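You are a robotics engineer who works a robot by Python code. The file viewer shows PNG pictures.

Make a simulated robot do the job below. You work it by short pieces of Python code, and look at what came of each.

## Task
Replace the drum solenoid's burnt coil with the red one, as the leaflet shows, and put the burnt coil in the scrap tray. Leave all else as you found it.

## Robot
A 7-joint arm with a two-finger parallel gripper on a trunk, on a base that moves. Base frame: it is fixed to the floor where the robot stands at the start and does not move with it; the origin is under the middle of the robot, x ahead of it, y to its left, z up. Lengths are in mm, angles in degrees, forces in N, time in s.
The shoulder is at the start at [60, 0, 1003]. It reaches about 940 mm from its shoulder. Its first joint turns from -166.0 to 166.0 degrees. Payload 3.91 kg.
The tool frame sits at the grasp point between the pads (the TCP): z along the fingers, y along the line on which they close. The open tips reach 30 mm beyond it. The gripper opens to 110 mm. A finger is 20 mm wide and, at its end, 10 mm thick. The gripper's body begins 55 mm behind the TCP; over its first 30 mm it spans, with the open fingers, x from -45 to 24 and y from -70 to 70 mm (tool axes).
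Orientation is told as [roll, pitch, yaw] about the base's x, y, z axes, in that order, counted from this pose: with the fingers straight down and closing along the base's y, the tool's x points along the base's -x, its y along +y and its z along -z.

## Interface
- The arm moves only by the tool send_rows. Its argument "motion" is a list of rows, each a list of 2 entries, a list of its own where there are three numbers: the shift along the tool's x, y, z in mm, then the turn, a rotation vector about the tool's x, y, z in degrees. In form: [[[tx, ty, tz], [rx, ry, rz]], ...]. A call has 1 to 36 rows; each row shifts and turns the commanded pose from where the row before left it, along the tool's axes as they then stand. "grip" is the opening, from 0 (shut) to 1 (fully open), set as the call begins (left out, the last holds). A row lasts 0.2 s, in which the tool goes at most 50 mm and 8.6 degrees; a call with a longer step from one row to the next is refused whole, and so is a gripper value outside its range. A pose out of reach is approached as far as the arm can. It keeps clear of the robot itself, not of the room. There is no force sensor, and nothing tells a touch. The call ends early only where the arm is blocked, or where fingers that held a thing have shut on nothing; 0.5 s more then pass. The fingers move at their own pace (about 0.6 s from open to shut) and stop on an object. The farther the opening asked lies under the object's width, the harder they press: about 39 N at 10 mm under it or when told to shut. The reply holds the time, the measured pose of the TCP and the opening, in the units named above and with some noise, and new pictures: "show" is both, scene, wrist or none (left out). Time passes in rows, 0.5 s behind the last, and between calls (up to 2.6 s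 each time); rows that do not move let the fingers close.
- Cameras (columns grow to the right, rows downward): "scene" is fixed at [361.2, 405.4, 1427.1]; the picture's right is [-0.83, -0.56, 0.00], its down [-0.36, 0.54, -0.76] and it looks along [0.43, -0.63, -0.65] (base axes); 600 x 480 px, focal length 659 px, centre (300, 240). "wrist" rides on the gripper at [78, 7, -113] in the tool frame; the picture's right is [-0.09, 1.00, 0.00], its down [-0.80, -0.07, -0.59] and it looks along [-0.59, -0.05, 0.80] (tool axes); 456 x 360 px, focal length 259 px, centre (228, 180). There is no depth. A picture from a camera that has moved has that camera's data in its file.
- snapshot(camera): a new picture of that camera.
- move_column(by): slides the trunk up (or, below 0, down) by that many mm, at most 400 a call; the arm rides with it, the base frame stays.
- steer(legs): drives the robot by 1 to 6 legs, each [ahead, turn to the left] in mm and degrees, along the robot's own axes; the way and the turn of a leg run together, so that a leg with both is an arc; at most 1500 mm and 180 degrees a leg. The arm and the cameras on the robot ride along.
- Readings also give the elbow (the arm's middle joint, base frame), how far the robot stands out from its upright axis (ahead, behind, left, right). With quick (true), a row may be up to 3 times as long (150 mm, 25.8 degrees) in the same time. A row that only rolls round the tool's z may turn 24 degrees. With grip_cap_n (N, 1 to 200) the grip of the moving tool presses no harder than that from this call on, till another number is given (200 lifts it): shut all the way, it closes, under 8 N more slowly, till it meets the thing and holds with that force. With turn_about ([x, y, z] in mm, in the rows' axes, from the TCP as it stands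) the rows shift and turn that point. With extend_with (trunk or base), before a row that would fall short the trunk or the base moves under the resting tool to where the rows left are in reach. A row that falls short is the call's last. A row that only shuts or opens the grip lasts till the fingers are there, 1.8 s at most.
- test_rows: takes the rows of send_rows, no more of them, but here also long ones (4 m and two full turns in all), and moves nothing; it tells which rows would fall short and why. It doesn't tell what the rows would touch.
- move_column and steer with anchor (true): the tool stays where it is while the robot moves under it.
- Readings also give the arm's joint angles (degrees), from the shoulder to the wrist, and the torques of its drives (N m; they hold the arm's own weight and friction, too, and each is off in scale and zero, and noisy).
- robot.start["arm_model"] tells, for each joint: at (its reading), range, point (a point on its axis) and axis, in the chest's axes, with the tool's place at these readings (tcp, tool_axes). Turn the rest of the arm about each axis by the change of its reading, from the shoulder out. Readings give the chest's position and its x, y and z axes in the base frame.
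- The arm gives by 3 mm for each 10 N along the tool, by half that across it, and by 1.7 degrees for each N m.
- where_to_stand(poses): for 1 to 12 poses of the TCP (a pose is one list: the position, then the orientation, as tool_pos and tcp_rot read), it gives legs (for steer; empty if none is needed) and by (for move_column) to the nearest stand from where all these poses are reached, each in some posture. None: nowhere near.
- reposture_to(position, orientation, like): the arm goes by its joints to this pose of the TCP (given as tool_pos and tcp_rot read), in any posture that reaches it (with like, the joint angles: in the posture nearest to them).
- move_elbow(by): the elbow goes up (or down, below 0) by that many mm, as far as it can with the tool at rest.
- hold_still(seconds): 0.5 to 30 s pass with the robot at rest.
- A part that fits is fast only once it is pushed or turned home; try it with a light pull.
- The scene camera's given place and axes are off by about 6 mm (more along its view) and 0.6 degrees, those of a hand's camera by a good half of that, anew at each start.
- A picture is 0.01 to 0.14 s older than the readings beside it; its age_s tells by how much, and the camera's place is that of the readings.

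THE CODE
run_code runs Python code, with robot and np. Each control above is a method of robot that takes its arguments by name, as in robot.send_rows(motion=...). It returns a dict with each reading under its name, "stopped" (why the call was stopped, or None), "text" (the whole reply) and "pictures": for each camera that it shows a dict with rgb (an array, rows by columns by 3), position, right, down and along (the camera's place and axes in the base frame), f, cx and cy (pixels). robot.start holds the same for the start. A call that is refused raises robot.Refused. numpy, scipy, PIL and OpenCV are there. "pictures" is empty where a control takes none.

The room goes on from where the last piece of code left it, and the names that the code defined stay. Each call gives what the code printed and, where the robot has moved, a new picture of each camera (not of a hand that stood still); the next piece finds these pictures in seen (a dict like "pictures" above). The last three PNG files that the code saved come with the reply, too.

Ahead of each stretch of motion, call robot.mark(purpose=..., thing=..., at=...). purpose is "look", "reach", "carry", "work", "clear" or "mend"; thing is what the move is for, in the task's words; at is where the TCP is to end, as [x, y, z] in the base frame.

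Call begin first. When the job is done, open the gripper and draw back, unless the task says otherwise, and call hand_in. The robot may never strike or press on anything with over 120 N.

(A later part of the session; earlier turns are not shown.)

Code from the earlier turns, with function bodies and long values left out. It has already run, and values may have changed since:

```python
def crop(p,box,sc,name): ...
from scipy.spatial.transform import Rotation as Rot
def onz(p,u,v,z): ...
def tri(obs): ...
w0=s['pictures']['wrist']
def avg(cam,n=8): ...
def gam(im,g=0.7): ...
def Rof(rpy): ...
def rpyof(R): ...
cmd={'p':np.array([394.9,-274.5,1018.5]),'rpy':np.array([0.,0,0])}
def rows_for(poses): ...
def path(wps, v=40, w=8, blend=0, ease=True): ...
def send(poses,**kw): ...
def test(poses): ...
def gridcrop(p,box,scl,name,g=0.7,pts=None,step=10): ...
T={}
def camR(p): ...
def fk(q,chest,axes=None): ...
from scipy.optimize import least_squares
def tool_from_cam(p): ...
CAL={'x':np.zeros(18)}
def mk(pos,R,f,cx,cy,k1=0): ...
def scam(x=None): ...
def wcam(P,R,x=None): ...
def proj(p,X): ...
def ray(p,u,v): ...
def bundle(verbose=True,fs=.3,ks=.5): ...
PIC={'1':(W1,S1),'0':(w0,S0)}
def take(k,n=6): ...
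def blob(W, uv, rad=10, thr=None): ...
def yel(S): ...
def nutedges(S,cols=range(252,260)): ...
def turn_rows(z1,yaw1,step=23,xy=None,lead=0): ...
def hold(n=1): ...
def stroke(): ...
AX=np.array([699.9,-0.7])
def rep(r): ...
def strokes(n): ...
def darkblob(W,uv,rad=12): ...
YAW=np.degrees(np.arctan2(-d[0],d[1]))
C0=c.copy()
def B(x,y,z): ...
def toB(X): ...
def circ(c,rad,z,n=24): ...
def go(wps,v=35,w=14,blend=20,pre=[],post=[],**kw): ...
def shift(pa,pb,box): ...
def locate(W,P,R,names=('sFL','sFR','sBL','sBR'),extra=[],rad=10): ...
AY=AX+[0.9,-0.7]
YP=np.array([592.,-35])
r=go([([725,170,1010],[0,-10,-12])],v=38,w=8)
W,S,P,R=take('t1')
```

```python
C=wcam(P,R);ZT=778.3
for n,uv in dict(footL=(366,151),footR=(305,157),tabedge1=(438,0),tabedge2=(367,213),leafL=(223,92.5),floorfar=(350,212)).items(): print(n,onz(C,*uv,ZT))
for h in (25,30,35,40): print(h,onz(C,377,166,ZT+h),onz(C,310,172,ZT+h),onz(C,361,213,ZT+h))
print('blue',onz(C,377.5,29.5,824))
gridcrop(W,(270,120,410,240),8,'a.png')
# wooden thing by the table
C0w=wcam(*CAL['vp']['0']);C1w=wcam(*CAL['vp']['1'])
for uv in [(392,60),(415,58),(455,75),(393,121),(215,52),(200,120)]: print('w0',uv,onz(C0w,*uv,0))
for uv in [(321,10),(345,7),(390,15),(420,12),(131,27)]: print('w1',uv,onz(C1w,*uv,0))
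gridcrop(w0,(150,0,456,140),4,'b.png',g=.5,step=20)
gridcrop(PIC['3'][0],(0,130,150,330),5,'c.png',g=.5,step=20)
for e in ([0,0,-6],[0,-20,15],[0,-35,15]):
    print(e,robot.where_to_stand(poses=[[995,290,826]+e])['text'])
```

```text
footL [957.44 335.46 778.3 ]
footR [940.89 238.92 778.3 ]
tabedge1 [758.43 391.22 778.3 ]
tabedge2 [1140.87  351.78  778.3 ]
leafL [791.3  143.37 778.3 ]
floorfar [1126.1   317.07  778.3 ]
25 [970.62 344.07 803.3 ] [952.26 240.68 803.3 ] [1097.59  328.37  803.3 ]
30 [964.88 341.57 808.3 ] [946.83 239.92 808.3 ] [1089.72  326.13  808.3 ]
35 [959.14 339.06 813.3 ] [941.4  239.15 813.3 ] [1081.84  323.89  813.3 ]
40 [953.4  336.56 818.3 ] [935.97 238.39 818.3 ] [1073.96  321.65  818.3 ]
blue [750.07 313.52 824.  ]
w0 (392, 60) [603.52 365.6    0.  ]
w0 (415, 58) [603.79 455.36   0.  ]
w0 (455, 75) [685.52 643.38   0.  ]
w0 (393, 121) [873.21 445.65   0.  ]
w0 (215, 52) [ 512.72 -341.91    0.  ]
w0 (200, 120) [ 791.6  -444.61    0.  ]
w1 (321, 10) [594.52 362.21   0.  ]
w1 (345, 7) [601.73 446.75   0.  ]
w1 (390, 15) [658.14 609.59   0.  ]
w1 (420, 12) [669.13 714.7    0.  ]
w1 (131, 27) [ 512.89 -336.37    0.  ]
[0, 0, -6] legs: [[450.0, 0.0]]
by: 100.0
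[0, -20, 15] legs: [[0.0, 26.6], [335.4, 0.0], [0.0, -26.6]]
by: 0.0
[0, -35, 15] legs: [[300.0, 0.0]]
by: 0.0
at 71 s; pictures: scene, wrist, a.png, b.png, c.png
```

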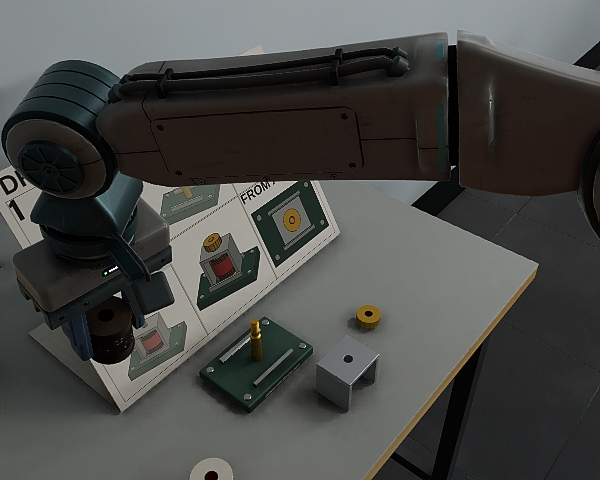

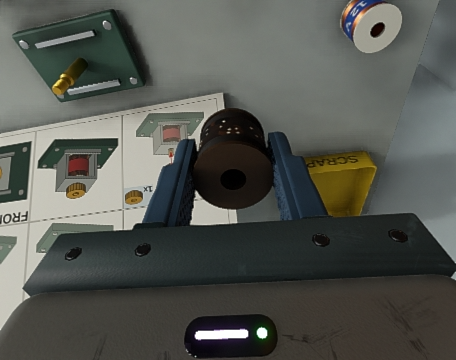

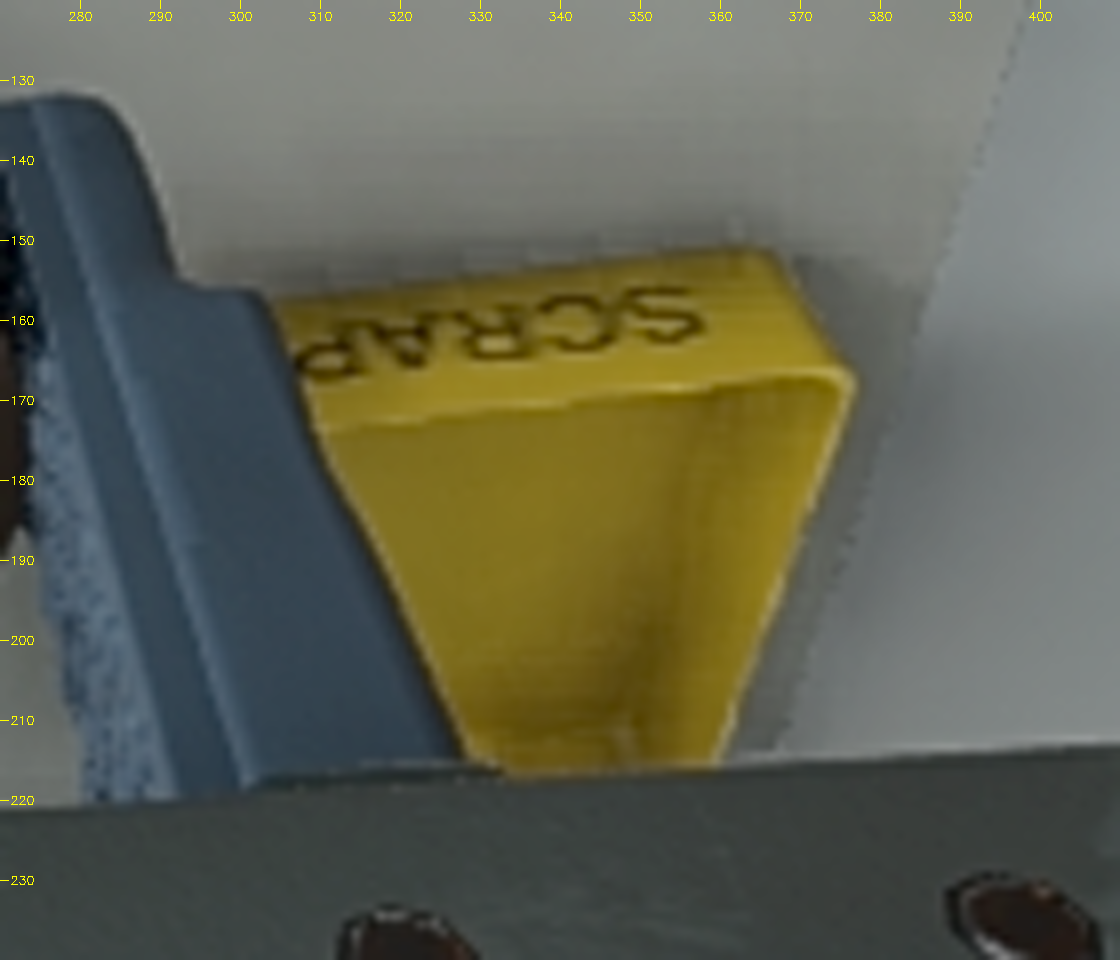

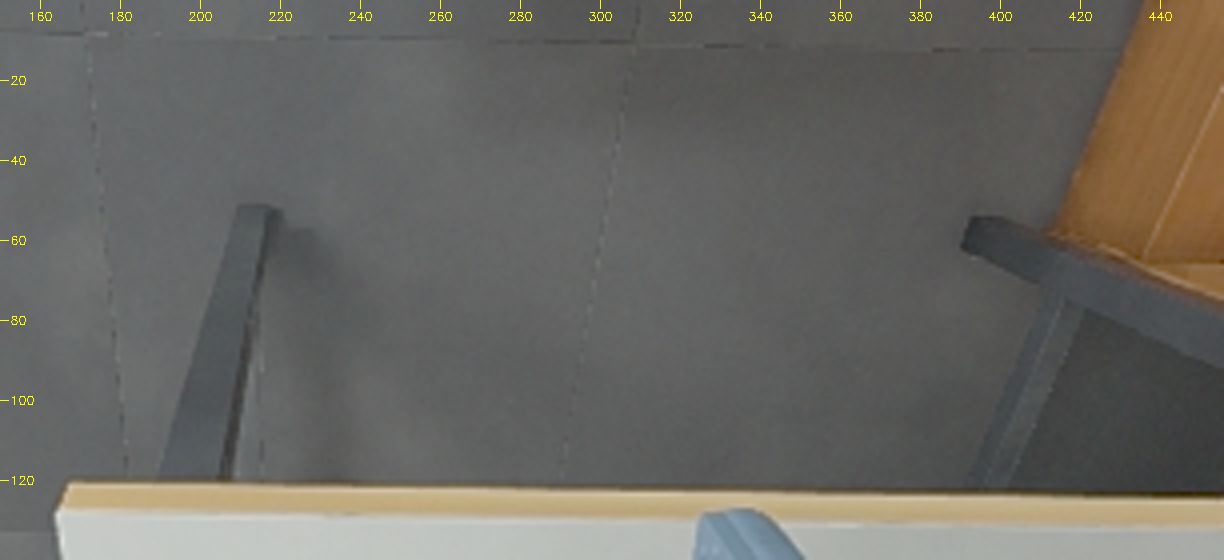

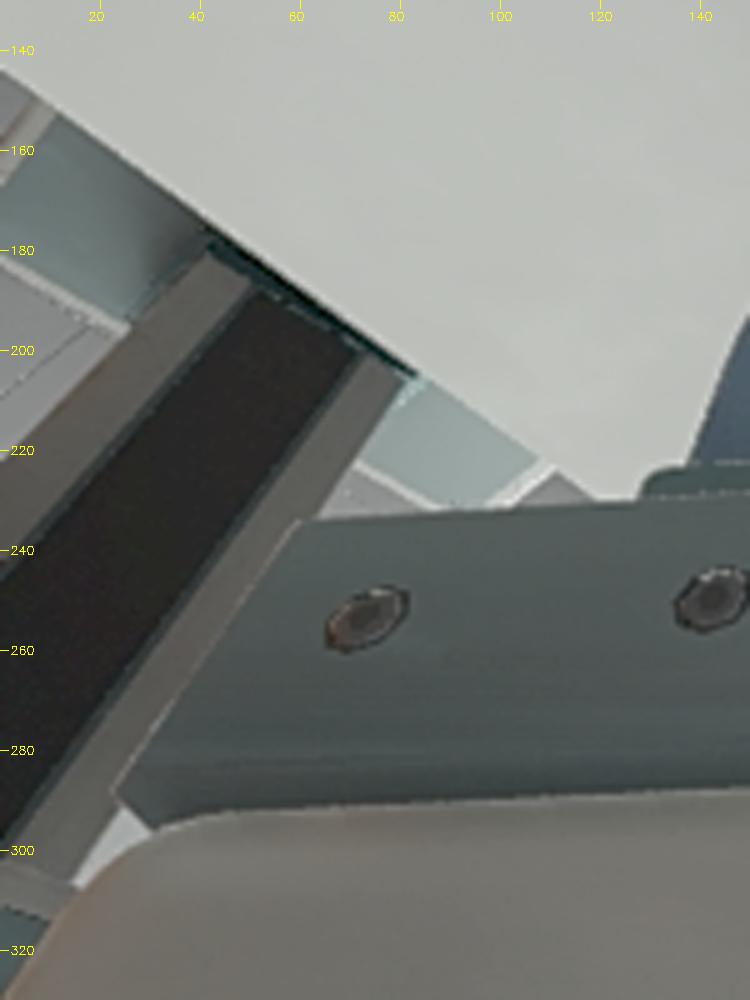

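```python
C3=wcam(*CAL['vp']['3'])
for uv in [(42,178),(82,205),(0,301),(15,308),(10,313),(0,325)]:
    o,d=ray(C3,*uv);print(uv,[o+d*(x-o[0])/d[0] for x in (-50,50,150)])
test(path([([716,276,950],[0,0,-8]),([716,272,828],[0,0,-8])],v=40))
t=robot.test_rows(motion=rows_for(path([([716,276,950],[0,0,-8]),([716,272,828],[0,0,-8])],v=40)));print({k:v for k,v in t.items() if k!='pictures'})
test(path([([730,276,950],[0,0,-8]),([730,272,828],[0,0,-8])],v=40))
```

```text
(42, 178) [array([-50.  ,  84.21, 292.47]), array([ 50.  ,  81.2 , 378.67]), array([150.  ,  78.19, 464.87])]
(82, 205) [array([-50.  , -66.02, 299.25]), array([ 50.  , -50.28, 384.6 ]), array([150.  , -34.55, 469.95])]
(0, 301) [array([-50.  , -35.64, 664.09]), array([ 50.  , -23.69, 703.92]), array([150.  , -11.75, 743.75])]
(15, 308) [array([-50.  , -72.14, 666.54]), array([ 50.  , -55.64, 706.06]), array([150.  , -39.14, 745.58])]
(10, 313) [array([-50.  , -69.09, 679.76]), array([ 50.  , -52.97, 717.64]), array([150.  , -36.85, 755.51])]
(0, 325) [array([-50.  , -65.74, 708.33]), array([ 50.  , -50.04, 742.63]), array([150.  , -34.34, 776.94])]
every row is in reach
{'stopped': None, 'text': 'every row is in reach', 'every row is in reach': ''}
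would fall short: row 4 (row 4: the arm is stretched; short by 10.0 mm and 1.0 degrees; another posture of the arm reaches the last pose; with extend_with the robot looks for a place from which the rows are in reach)
at 71 s; pictures: scene, wrist
```

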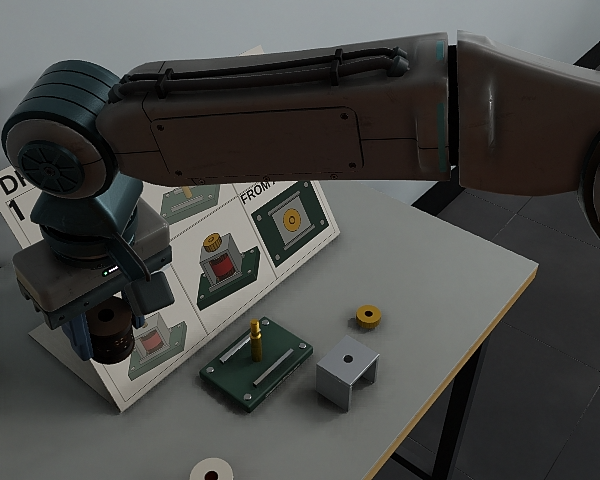

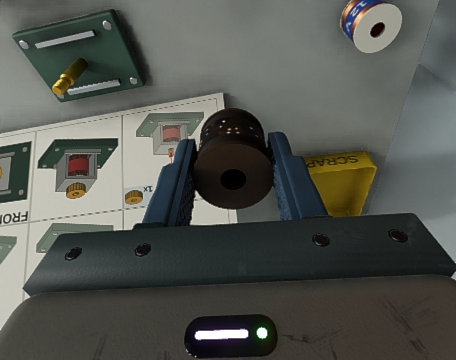

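```python
robot.mark(purpose='carry',thing='burnt coil',at=[704,275,935])
r=go([([704,275,935],[0,0,-8])],v=38,w=8)
print(r['elbow'],r['robot x, y, heading'])
wr=np.array(r['tool_pos'])+[0,0,205];el=np.array(r['elbow']);cor=np.array([941,128,1040.])
for dx in (150,200,250,290,310):
    a=el+[dx,0,0];b=wr+[dx,0,0];t=np.clip((cor-a)@(b-a)/((b-a)@(b-a)),0,1);print(dx,np.linalg.norm(a+t*(b-a)-cor))
W,S,P,R=take('t2')
```

```text
t 72.9 stop None pos [703.5, 277.0, 930.7] rot [0.0, -0.2, -7.9] grip 42.7 | cmd [704. 275. 935.] [ 0.  0. -8.] d [-0.5  2.  -4.3]
   q [-15.8, 61.4, 22.9, 39.9, -20.4, 81.1, 38.3] tau [0.75, -31.05, 1.09, -7.89, 0.17, -0.03, 0.11] chest z 1003.3
[391.6, 108.4, 1154.7] [1.2, 1.1, 0.1]
150 197.52402385532756
200 178.0368596604682
250 160.14490110154182
290 147.06406537026456
310 141.04104620624466
view t2 tool [703.29 277.05 931.41] [-0.05 -0.22 -7.77] minus cmd [-0.71  2.05 -3.59] [-0.05 -0.22  0.23]
at 73 s; pictures: scene, wrist
```

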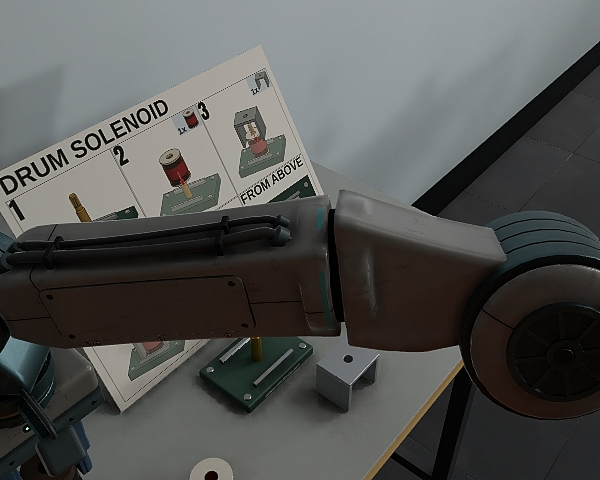

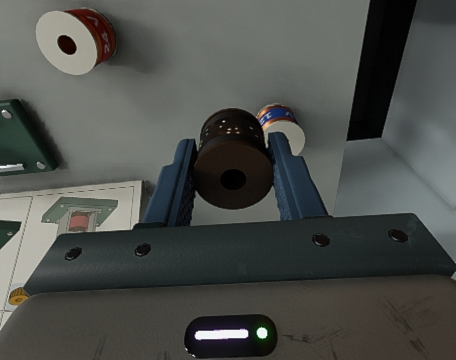

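```python
robot.mark(purpose='carry',thing='burnt coil',at=[994,277,931])
before=r
r=robot.steer(legs=[[290,0]])
print(r['text'])
def rebase(before,r):
    a=before['robot x, y, heading'];b=r['robot x, y, heading'];dh=b[2]-a[2]
    Rz=Rot.from_euler('z',dh,degrees=True).as_matrix()
    cmd['p']=np.r_[b[:2],0]+Rz@(cmd['p']-np.r_[a[:2],0]);cmd['rpy']=cmd['rpy']+[0,0,dh]
rebase(before,r);rep(r)
W,S,P,R=take('t3')
print(S['position'])
gridcrop(W,(0,0,456,280),3,'a.png',step=20)
```

```text
clock: 75.1
tool_pos: [998.0, 277.6, 931.9]
tcp_rot: [0.0, -0.2, -7.9]
grip_width: 42.7
joint angles: [-15.8, 61.3, 22.9, 40.1, -20.4, 81.0, 38.4]
joint torques: [0.43, -30.56, 1.08, -8.57, 0.15, 0.13, 0.11]
elbow: [686.3, 110.1, 1157.8]
trunk travel left (down, up): [-448.0, 162.0]
robot x, y, heading: [296.4, 1.4, 0.1]
stands out: [756.0, 250.0, 336.0, 258.0]
chest position: [294.7, -0.9, 1003.0]
chest axes: [[1.0, -0.0004, -0.0005], [0.0004, 1.0, -0.0003], [0.0005, 0.0003, 1.0]]
t 75.1 stop None pos [998.0, 277.6, 931.9] rot [0.0, -0.2, -7.9] grip 42.7 | cmd [999.2 275.3 935. ] [ 0.  0. -8.] d [-1.2  2.3 -3.1]
   q [-15.8, 61.3, 22.9, 40.1, -20.4, 81.0, 38.4] tau [0.43, -30.56, 1.08, -8.57, 0.15, 0.13, 0.11] chest z 1003.0
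view t3 tool [999.1  276.19 930.71] [-0.02 -0.22 -7.79] minus cmd [-0.1   0.89 -4.29] [-0.02 -0.22  0.21]
[ 361.2  405.4 1427.1]
at 75 s; pictures: scene, wrist, a.png
```

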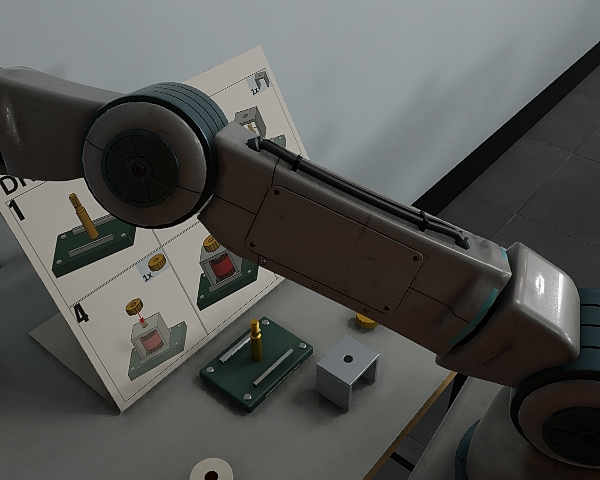

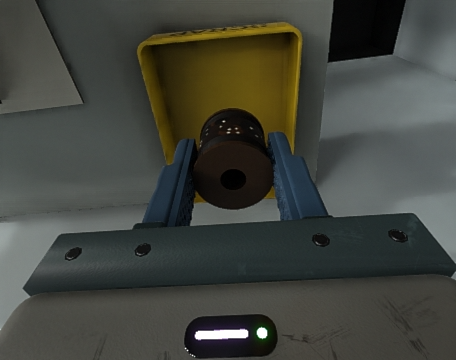

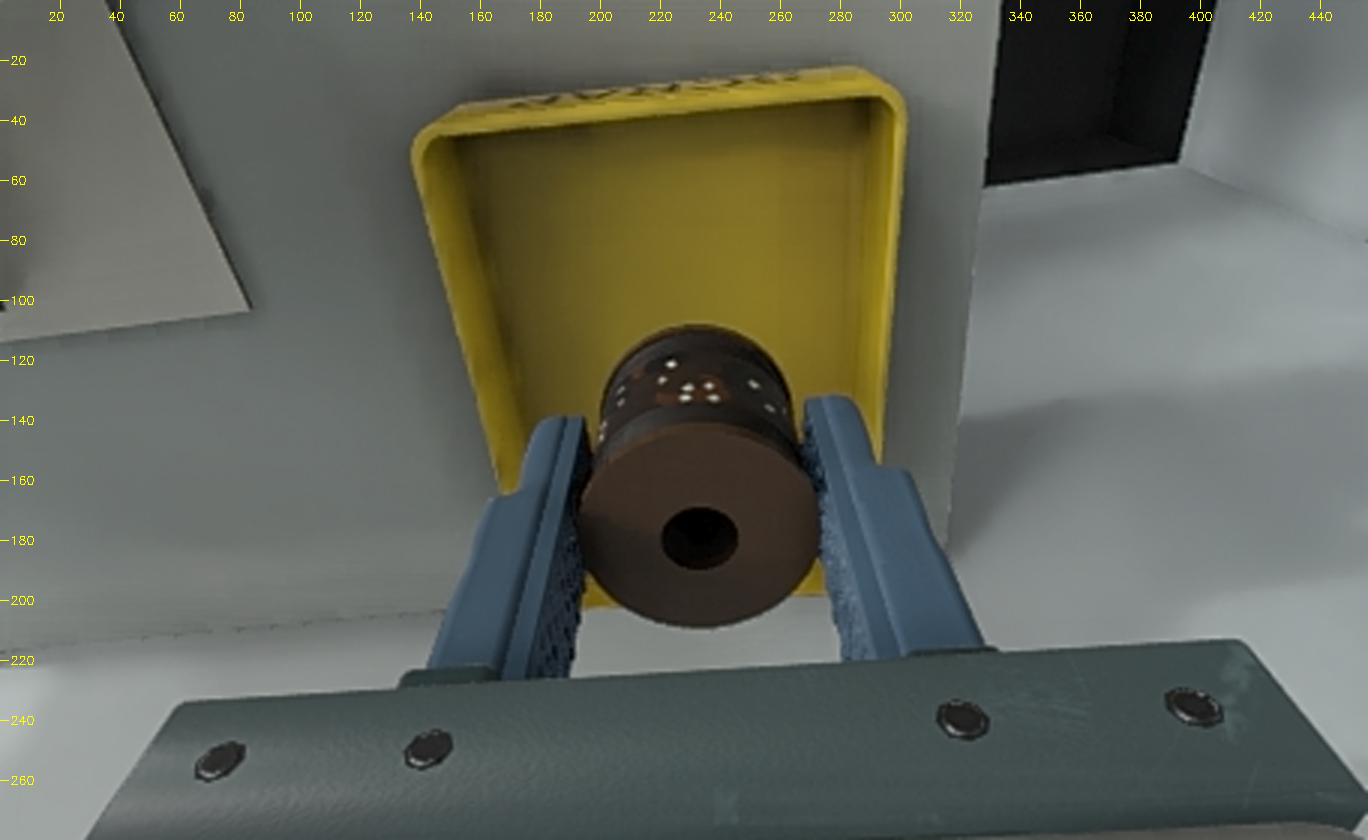

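```python
C=wcam(P,R)
rim=[onz(C,*uv,817) for uv in [(137,48),(302,30),(220,37),(230,200),(152,100),(298,100)]]
for x in rim: print(x)
mid=(rim[4]+rim[5])/2;print(mid)
TP=np.array([1002.,mid[1]-1.5])
assert abs(TP[1]-275)<15
robot.mark(purpose='carry',thing='burnt coil',at=[1002,float(round(mid[1])),825])
r=go([(np.r_[TP,840],[0,0,-8])],v=28,w=8,post=[(np.r_[TP,832],[0,0,-8]),(np.r_[TP,826.5],[0,0,-8])])
W,S,P,R=take('t4')
print(shift(PIC['t3'][0],W,(205,150,262,200)))
```

```text
[941.56 213.43 817.  ]
[957.65 339.39 817.  ]
[948.55 278.34 817.  ]
[1110.45  250.05  817.  ]
[982.61 208.69 817.  ]
[1010.75  333.03  817.  ]
[996.68 270.86 817.  ]
t 76.7 stop None pos [1001.1, 269.8, 826.7] rot [0.1, -0.1, -7.8] grip 42.7 | cmd [1002.    269.36  826.5 ] [ 0.  0. -8.] d [-0.9   0.44  0.2 ]
   q [-14.9, 66.9, 21.1, 46.1, -20.6, 69.7, 38.7] tau [-0.15, -24.73, 0.32, -5.44, -0.12, -0.91, 0.19] chest z 1003.8
view t4 tool [1000.7   268.92  828.16] [ 0.02  0.02 -7.88] minus cmd [-1.3  -0.44  1.66] [0.02 0.02 0.12]
(array([ 0.01, -0.11]), 0.9720454563754222)
at 77 s; pictures: scene, wrist
```

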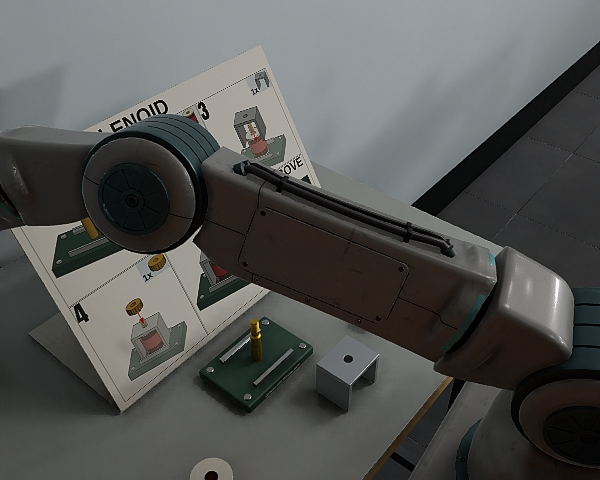

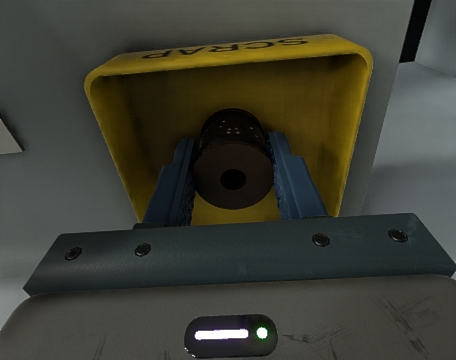

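```python
robot.mark(purpose='clear',thing='burnt coil',at=[1000,269,915])
r=send([(np.r_[TP,z],[0,0,-8]) for z in (830,831,845,872,900,918)],grip=0.6)
W,S,P,R=take('t5')
gridcrop(W,(90,0,370,240),3,'a.png',step=20)
assert not r['stopped'] and r['tool_pos'][2]>905
robot.mark(purpose='reach',thing='red coil',at=[707,269,915])
before=r
r=robot.steer(legs=[[-293,0]])
print(r['robot x, y, heading'],r['chest position'],r['chest axes'])
rebase(before,r);rep(r)
W,S,P,R=take('t6')
```

```text
t 78.4 stop None pos [1001.9, 270.3, 913.2] rot [0.1, -0.1, -7.8] grip 65.7 | cmd [1002.    269.36  918.  ] [ 0.  0. -8.] d [-0.1   0.94 -4.8 ]
   q [-15.5, 61.7, 21.2, 41.9, -18.9, 78.6, 37.5] tau [0.28, -28.61, 0.58, -7.94, 0.04, 0.09, 0.19] chest z 1004.0
view t5 tool [1000.12  269.24  912.68] [ 0.09 -0.06 -7.8 ] minus cmd [-1.88 -0.12 -5.32] [ 0.09 -0.06  0.2 ]
[-8.2, 0.6, -0.2] [-8.2, 1.9, 1003.9] [[1.0, -0.0041, 0.0002], [0.0041, 1.0, -0.0002], [-0.0002, 0.0002, 1.0]]
t 80.6 stop None pos [698.5, 267.5, 913.2] rot [0.1, -0.1, -8.1] grip 65.7 | cmd [698.69 264.86 918.  ] [ 0.   0.  -8.3] d [-0.19  2.64 -4.8 ]
   q [-15.4, 61.7, 21.2, 41.9, -18.9, 78.6, 37.5] tau [0.39, -28.63, 0.55, -7.44, 0.02, 0.07, 0.11] chest z 1003.9
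view t6 tool [699.23 267.14 913.93] [ 0.1   0.05 -8.05] minus cmd [ 0.54  2.28 -4.07] [0.1  0.05 0.25]
at 81 s; pictures: scene, wrist, a.png
```

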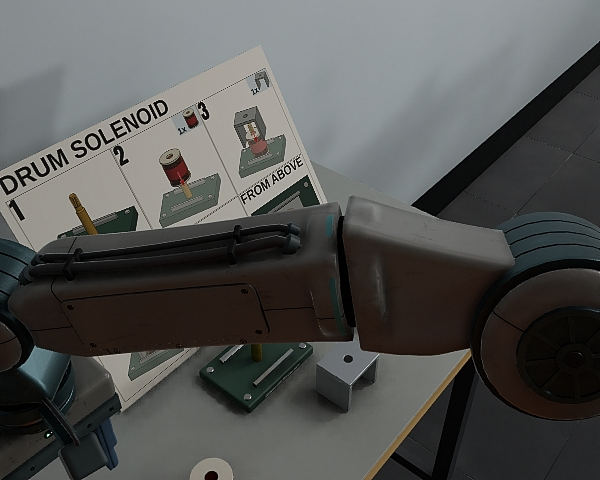

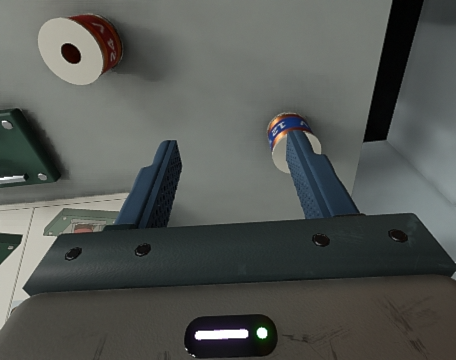

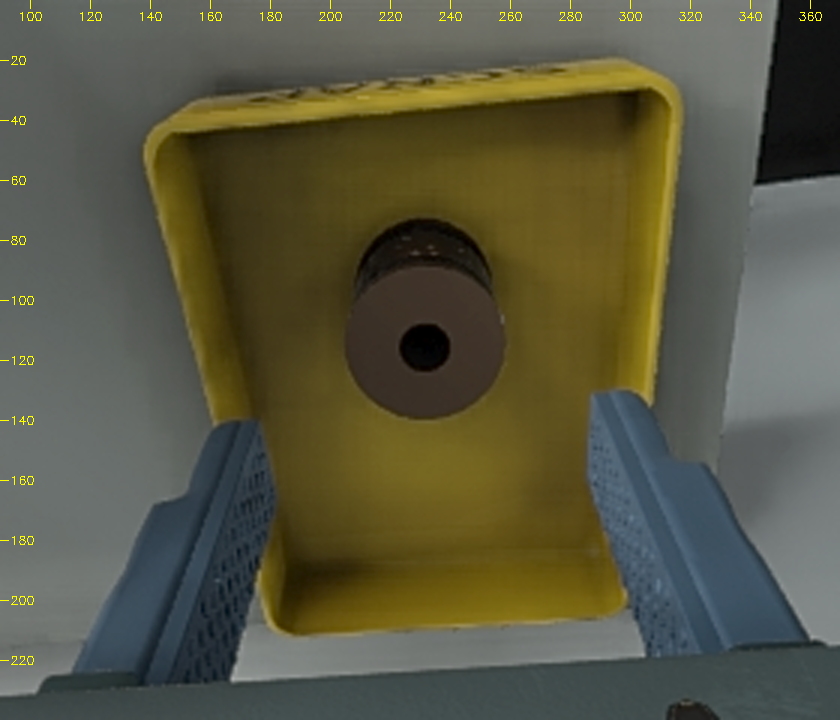

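```python
C=wcam(P,R);uv,a=darkblob(W,proj(C,T['red']),16);x=onz(C,*uv,T['red'][2]);print('red now',x,T['red'])
C2=wcam(*tool_from_cam(PIC['t2'][0]));uv,a=darkblob(PIC['t2'][0],proj(C2,T['red']),16);print('red before',onz(C2,*uv,T['red'][2]))
assert np.linalg.norm(x-T['red'])<5
RP=T['red'][:2]+[0,-0.5]
robot.mark(purpose='reach',thing='red coil',at=[631,165,822])
r=go([(np.r_[RP,890],[0,0,YAW]),(np.r_[RP,836],[0,0,YAW])],v=32,w=8,blend=25,post=[(np.r_[RP,825],[0,0,YAW])])
W,S,P,R=take('r1')
C=wcam(P,R);uv,a=darkblob(W,proj(C,T['red']),18);x=onz(C,*uv,823);print(uv,'in tool',R.T@(x-P))
print('burnt ref',darkblob(PIC['c3'][0],(233,179),18))
gridcrop(W,(120,50,340,230),5,'a.png',pts=[proj(C,P+R@[0,0,P[2]-823])])
```

```text
red now [631.56 166.48 824.27] [630.85 164.68 824.27]
red before [631.51 165.91 824.27]
t 82.8 stop None pos [630.3, 167.9, 817.8] rot [-0.1, -0.3, -5.7] grip 65.7 | cmd [630.85 164.18 825.  ] [ 0.    0.   -5.88] d [-0.55  3.72 -7.2 ]
   q [-4.2, 50.5, 19.5, 82.0, -19.5, 50.6, 34.9] tau [0.3, -25.41, 1.03, -6.46, 0.0, 0.03, 0.12] chest z 1003.9
view r1 tool [630.85 168.03 819.05] [-0.06 -0.18 -5.47] minus cmd [-0.    3.85 -5.95] [-0.06 -0.18  0.41]
[232.09 186.63] in tool [-2.46 -0.68 -3.94]
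burnt ref (array([233.14, 179.55]), np.float64(419.9375))
at 83 s; pictures: scene, wrist, a.png
```

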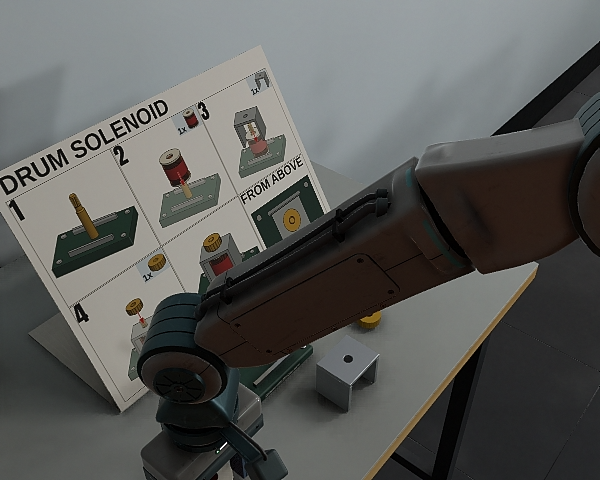

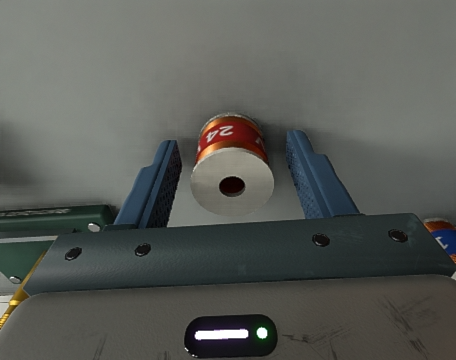

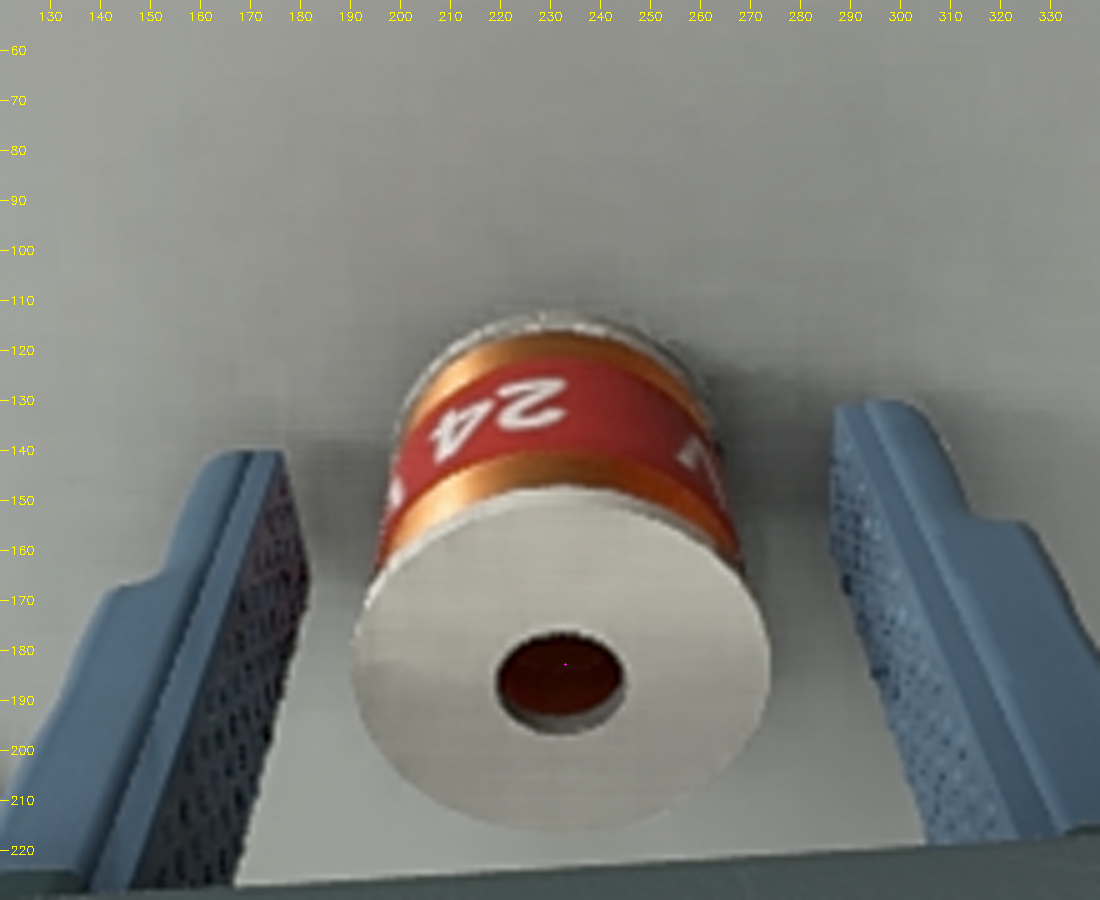

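```python
from scipy.ndimage import map_coordinates,gaussian_filter1d
CT=lambda: wcam(np.zeros(3),np.eye(3))
def edgepts(W,C,c,rad,angs,span=2.0):
    img=W['rgb'].astype(float);out=[]
    rr=np.linspace(rad-span,rad+span,81)
    for a in np.radians(angs):
        X=np.array(c)+np.outer(rr,[np.cos(a),np.sin(a),0]);uv=proj(C,X)
        pr=np.stack([map_coordinates(img[...,k],[uv[:,1]-.5,uv[:,0]-.5],order=3) for k in range(3)],1)
        g=np.linalg.norm(gaussian_filter1d(pr,3,axis=0,order=1),axis=1);i=np.argmax(g[5:-5])+5
        if 5<i<75 and g[i]>.5: out.append(uv[i])
    return np.array(out)
def fitcirc(W,C,c,rad,angs=range(0,360,10),span=2.0,name=None):
    c=np.array(c,float)
    for it in range(3):
        e=edgepts(W,C,c,rad,list(angs),span if it==0 else min(span,1.0));X=np.array([onz(C,*uv,c[2]) for uv in e])
        z=least_squares(lambda z:np.linalg.norm(X[:,:2]-z[:2],axis=1)-z[2],[c[0],c[1],rad],loss='cauchy',f_scale=.15)
        c[:2]=z.x[:2];rad=z.x[2]
    return c,rad,np.median(np.abs(z.fun)),len(e)
def atrad(C,c,rad,R_): return C['position']+(c-C['position'])*R_/rad
C=CT()
for k,zz in (('c3',-0.5),('r1',-4)):
    W=PIC[k][0];uv,a=darkblob(W,(233,183),20);c0=onz(C,*uv,zz)
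    f=fitcirc(W,C,c0,21.5,range(60,301,8));h=fitcirc(W,C,c0,6.6);print(k,f,h,'at 21.5:',atrad(C,f[0],f[1],21.5))
    b=fitcirc(W,C,c0+[0,0,44],21.5,range(-60,61,5));print('   bottom',b)
```

```text
c3 (array([-0.5 ,  0.02, -0.5 ]), np.float64(21.273251041005715), np.float64(0.04954562164540022), 30) (array([-0.7,  0.1, -0.5]), np.float64(6.794912782198692), np.float64(0.028429307202831655), 36) at 21.5: [-1.35 -0.04  0.66]
   bottom (array([-1.78,  0.23, 43.5 ]), np.float64(21.889649903072065), np.float64(0.05099482982922865), 23)
r1 (array([-2.39, -0.72, -4.  ]), np.float64(21.53497149157098), np.float64(0.06841445811546265), 23) (array([-2.66, -0.64, -4.  ]), np.float64(6.79980018860854), np.float64(0.027134414634404802), 36) at 21.5: [-2.26 -0.71 -4.17]
   bottom (array([-3.94, -1.34, 40.  ]), np.float64(21.595757400815735), np.float64(0.08175113245930454), 24)
at 83 s; pictures: none, as the robot has not moved
```

```python
cmd['p']=(P+np.array(r['tool_pos']))/2;cmd['rpy']=np.array([0,-0.2,-5.6])
R=Rof(cmd['rpy']);tg=cmd['p']+R@[-2.3,-0.7,-3.5]
E=[0,0,YAW]
robot.mark(purpose='reach',thing='red coil',at=[float(round(x)) for x in tg])
r=send([(tg,E)]*3,grip=0)
W,S,P,R=take('r2')
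def coil_in_hand(W):
    C=CT();uv,a=darkblob(W,(233,181),20);c0=onz(C,*uv,-.5)
    f=fitcirc(W,C,c0,21.5,range(60,301,8));h=fitcirc(W,C,c0,6.6);b=fitcirc(W,C,c0+[0,0,44],21.5,range(-60,61,5))
    print('top',f[:2],'hole',h[:2],'bottom',b[:2],'front',b[0][0]+b[1])
coil_in_hand(W)
assert 40<r['grip_width']<45
robot.mark(purpose='carry',thing='red coil',at=[700,-1,908])
AC=C0[:2].copy()
r=go([(np.r_[tg[:2],915],E),(np.r_[AC,928],E),(np.r_[AC,908],E)],v=32,w=8,blend=30)
W,S,P,R=take('r3');P,R=locate(W,P,R,('sFL','sFR','sBL'),rad=9);coil_in_hand(W)
gridcrop(W,(120,20,340,230),5,'a.png')
gridcrop(S,(195,250,320,400),6,'b.png')
```

```text
t 84.2 stop None pos [631.1, 166.2, 823.3] rot [0.3, 0.1, -5.7] grip 42.5 | cmd [632.78 167.05 821.93] [ 0.    0.   -5.88] d [-1.68 -0.85  1.37]
   q [-3.8, 50.5, 19.8, 81.2, -19.1, 51.6, 34.3] tau [0.46, -26.69, 1.06, -7.26, 0.15, 0.16, 0.13] chest z 1003.9
view r2 tool [631.59 166.75 823.31] [ 0.33  0.11 -5.7 ] minus cmd [-1.19 -0.29  1.37] [0.33 0.11 0.18]
top (array([-0.97,  0.04, -0.5 ]), np.float64(21.5766963956856)) hole (array([-1.15,  0.02, -0.5 ]), np.float64(6.798982363765759)) bottom (array([-1.39, -0.24, 43.5 ]), np.float64(20.62141251053884)) front 19.228502707552153
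t 86.7 stop None pos [701.5, -1.4, 909.0] rot [0.3, 0.1, -5.7] grip 42.5 | cmd [700.2   -0.92 908.  ] [ 0.    0.   -5.88] d [ 1.3  -0.48  1.  ]
   q [10.7, 51.1, 20.9, 64.0, -17.1, 67.8, 14.9] tau [0.11, -28.22, 1.13, -8.15, 0.06, 0.09, 0.16] chest z 1003.6
view r3 tool [701.39  -3.16 909.82] [ 0.26  0.11 -5.68] minus cmd [ 1.19 -2.24  1.82] [0.26 0.11 0.2 ]
   sFL [-0.51  0.12] 106.625
   sFR [-0.8 -0.3] 94.046875
   sBL [-0.9  -0.08] 61.453125
  located [701.55  -2.64 909.83] [ 0.27  0.1  -5.64] in plate axes [  1.52  -1.57 909.83]
top (array([-0.93, -0.05, -0.5 ]), np.float64(21.610131722285146)) hole (array([-1.17,  0.04, -0.5 ]), np.float64(6.801673345155865)) bottom (array([ 0.05, -0.13, 43.5 ]), np.float64(21.517089426096945)) front 21.56559993198974
at 87 s; pictures: scene, wrist, a.png, b.png
```

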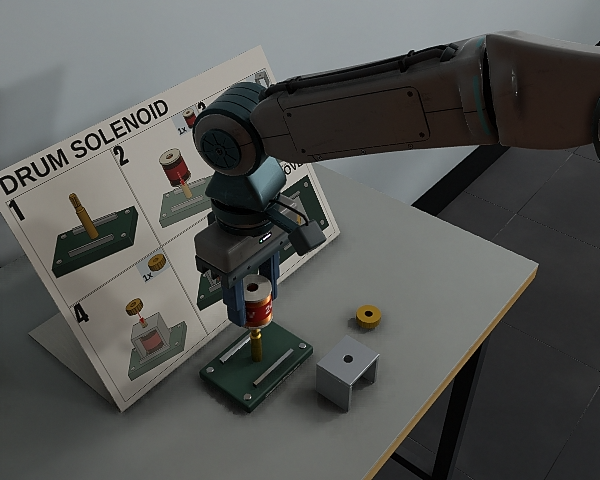

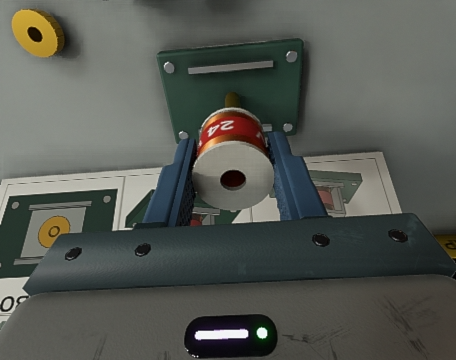

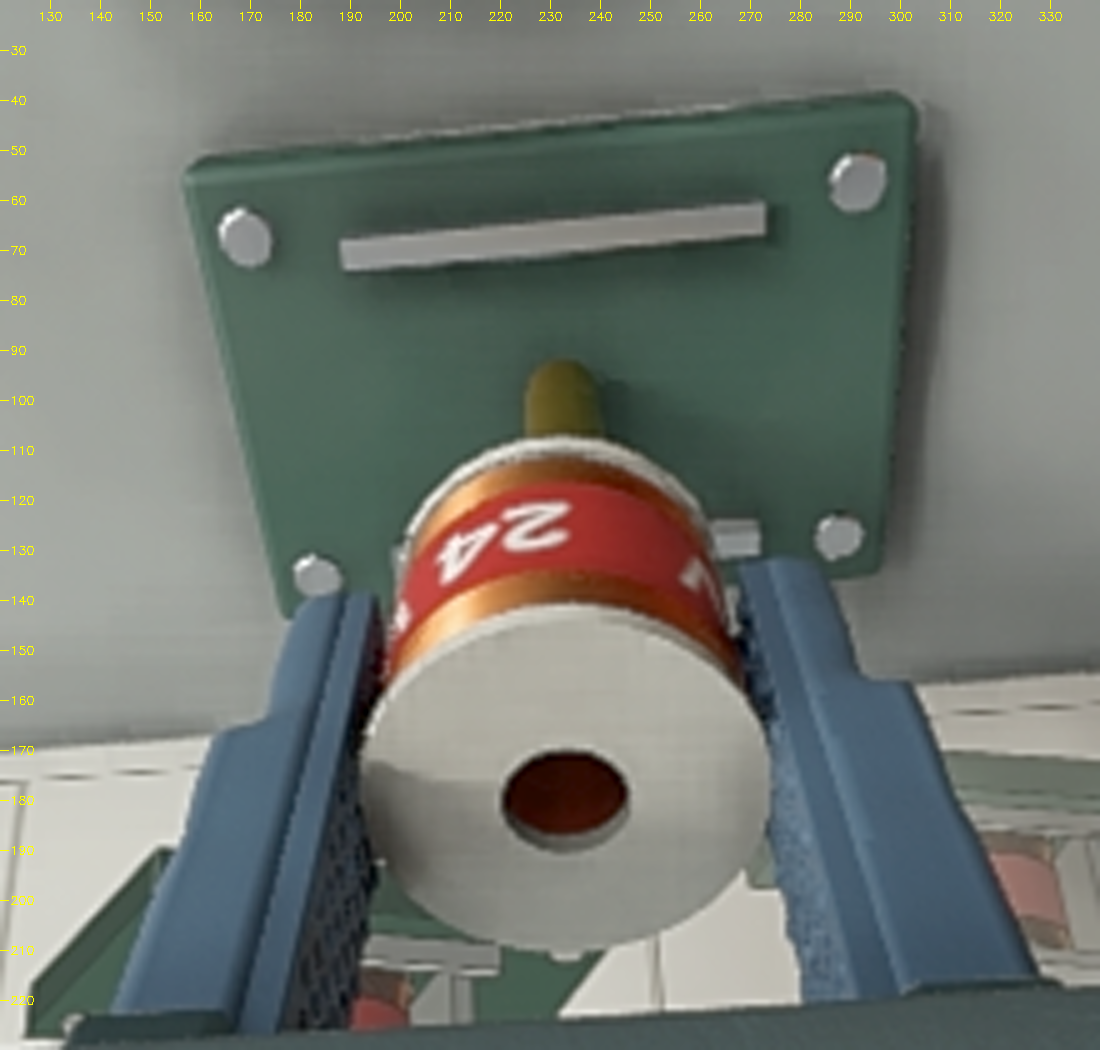

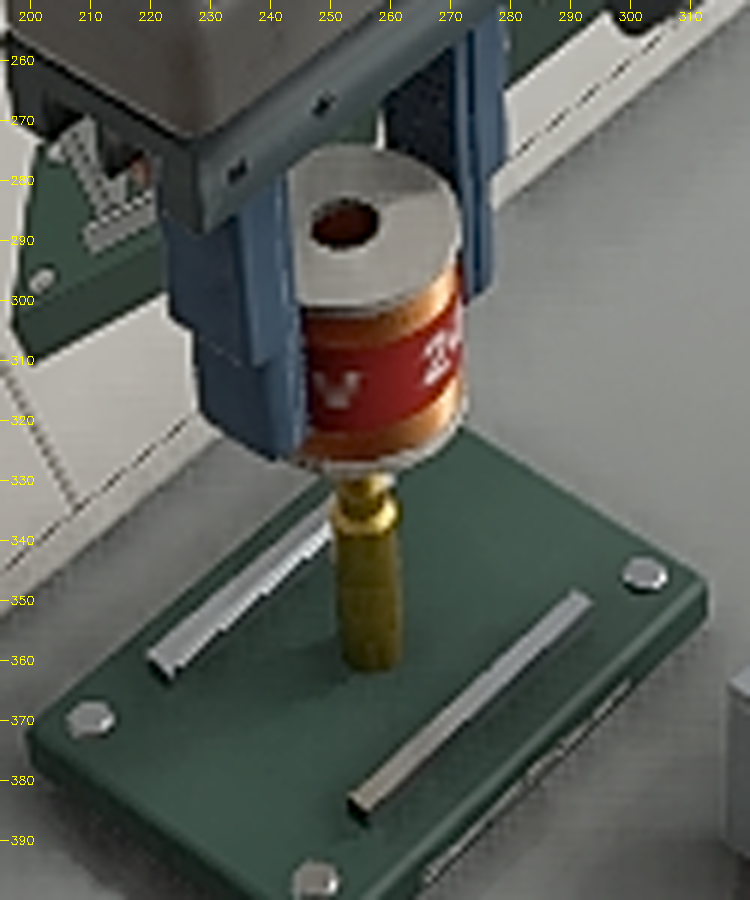

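```python
cmd['p']=P.copy();cmd['rpy']=cmd['rpy']+[0.25,0.08,0.2]
AC=B(-0.3,-0.1,0)[:2]
robot.mark(purpose='carry',thing='red coil onto the post',at=[700,-1,886])
r=send([(np.r_[AC,z],E) for z in (906,901,894,886)])
W,S,P,R=take('r4');P,R=locate(W,P,R,('sFL','sFR'),rad=11);coil_in_hand(W)
gridcrop(W,(120,20,340,230),5,'a.png')
gridcrop(S,(195,250,320,400),6,'b.png')
```

```text
t 87.8 stop None pos [700.6, -1.0, 886.4] rot [-0.2, -0.2, -6.2] grip 42.5 | cmd [699.89  -0.99 886.  ] [ 0.    0.   -5.88] d [ 0.71 -0.01  0.4 ]
   q [10.2, 52.2, 20.0, 65.9, -17.6, 64.6, 16.0] tau [0.39, -28.7, 1.04, -8.5, 0.06, 0.08, 0.13] chest z 1003.6
view r4 tool [701.02  -1.21 885.6 ] [-0.12 -0.21 -6.16] minus cmd [ 1.13 -0.21 -0.4 ] [-0.12 -0.21 -0.28]
   sFL [-0.17  1.06] 126.328125
   sFR [0.27 0.25] 107.265625
  located [700.59  -1.13 885.72] [-0.13 -0.2  -6.12] in plate axes [  0.41  -0.16 885.72]
top (array([-0.88,  0.01, -0.5 ]), np.float64(21.563712587183844)) hole (array([-1.17,  0.04, -0.5 ]), np.float64(6.798398885830461)) bottom (array([ 0.11, -0.14, 43.5 ]), np.float64(21.462848312614195)) front 21.57727981221214
at 88 s; pictures: scene, wrist, a.png, b.png
```

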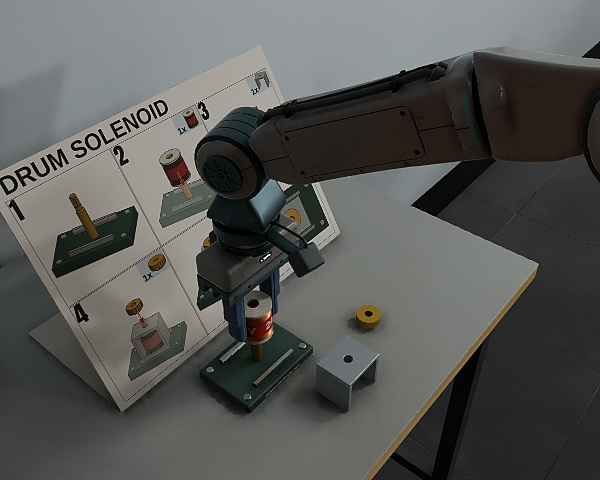

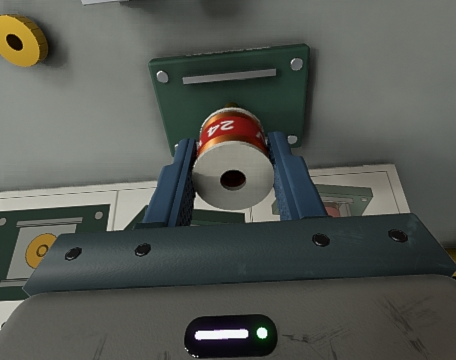

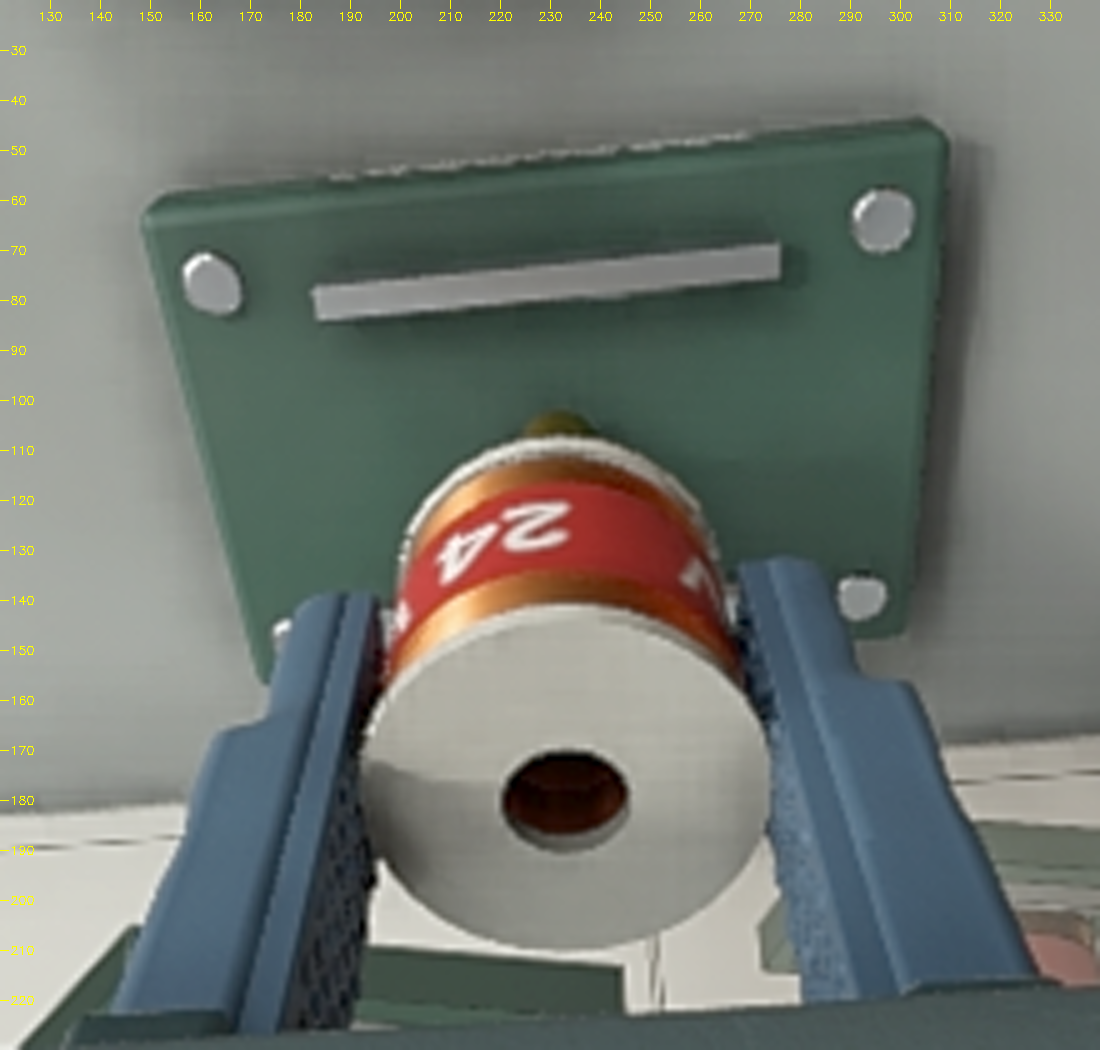

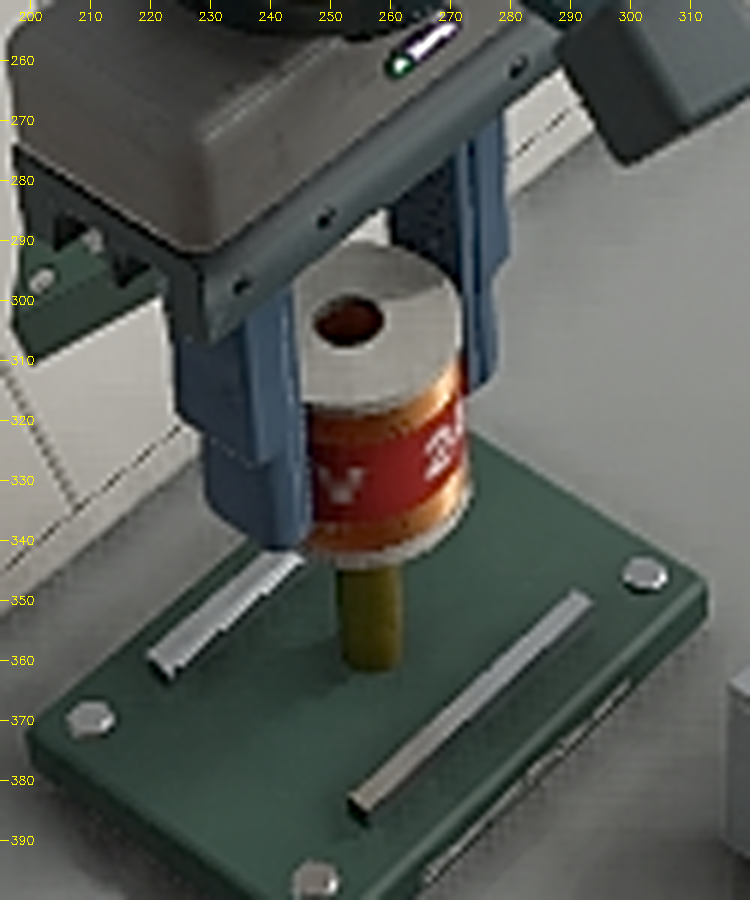

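```python
AC=B(-0.8,-0.1,0)[:2]
robot.mark(purpose='carry',thing='red coil onto the post',at=[700,-1,837])
r=send([(np.r_[AC,z],E) for z in (881,875,869)])
if r['tool_pos'][2]<871.5 and not r['stopped']:
    r=send([(np.r_[AC,z],E) for z in (860,850,842,837,834.5)])
W,S,P,R=take('r5');P,R=locate(W,P,R,('sFL','sFR'),rad=12)
gridcrop(W,(120,50,340,230),5,'a.png')
gridcrop(S,(195,270,320,400),6,'b.png')
gridcrop(PIC['c2'][1],(195,270,320,400),6,'c.png')
```

```text
t 88.8 stop None pos [699.4, 0.1, 867.9] rot [-0.1, -0.4, -6.2] grip 42.5 | cmd [699.39  -0.94 869.  ] [ 0.    0.   -5.88] d [ 0.01  1.04 -1.1 ]
   q [10.2, 53.0, 19.7, 67.2, -17.8, 62.3, 16.3] tau [0.99, -27.27, 0.56, -7.49, 0.01, 0.67, 0.1] chest z 1003.6
t 90.0 stop None pos [699.9, 0.1, 837.1] rot [0.0, -0.1, -6.1] grip 42.5 | cmd [699.39  -0.94 834.5 ] [ 0.    0.   -5.88] d [0.51 1.04 2.6 ]
   q [10.7, 55.8, 20.5, 67.8, -19.7, 59.5, 17.3] tau [1.29, -26.5, 0.46, -6.18, -0.18, 0.68, 0.14] chest z 1002.2
view r5 tool [699.58  -0.57 835.56] [-0.01 -0.12 -6.09] minus cmd [0.18 0.37 1.06] [-0.01 -0.12 -0.21]
   sFL [ 0.66 -0.94] 184.046875
   sFR [ 1.08 -1.67] 156.0625
  located [699.96  -1.1  836.18] [-0.03 -0.12 -6.04] in plate axes [ -0.22  -0.2  836.18]
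at 90 s; pictures: scene, wrist, a.png, b.png, c.png
```

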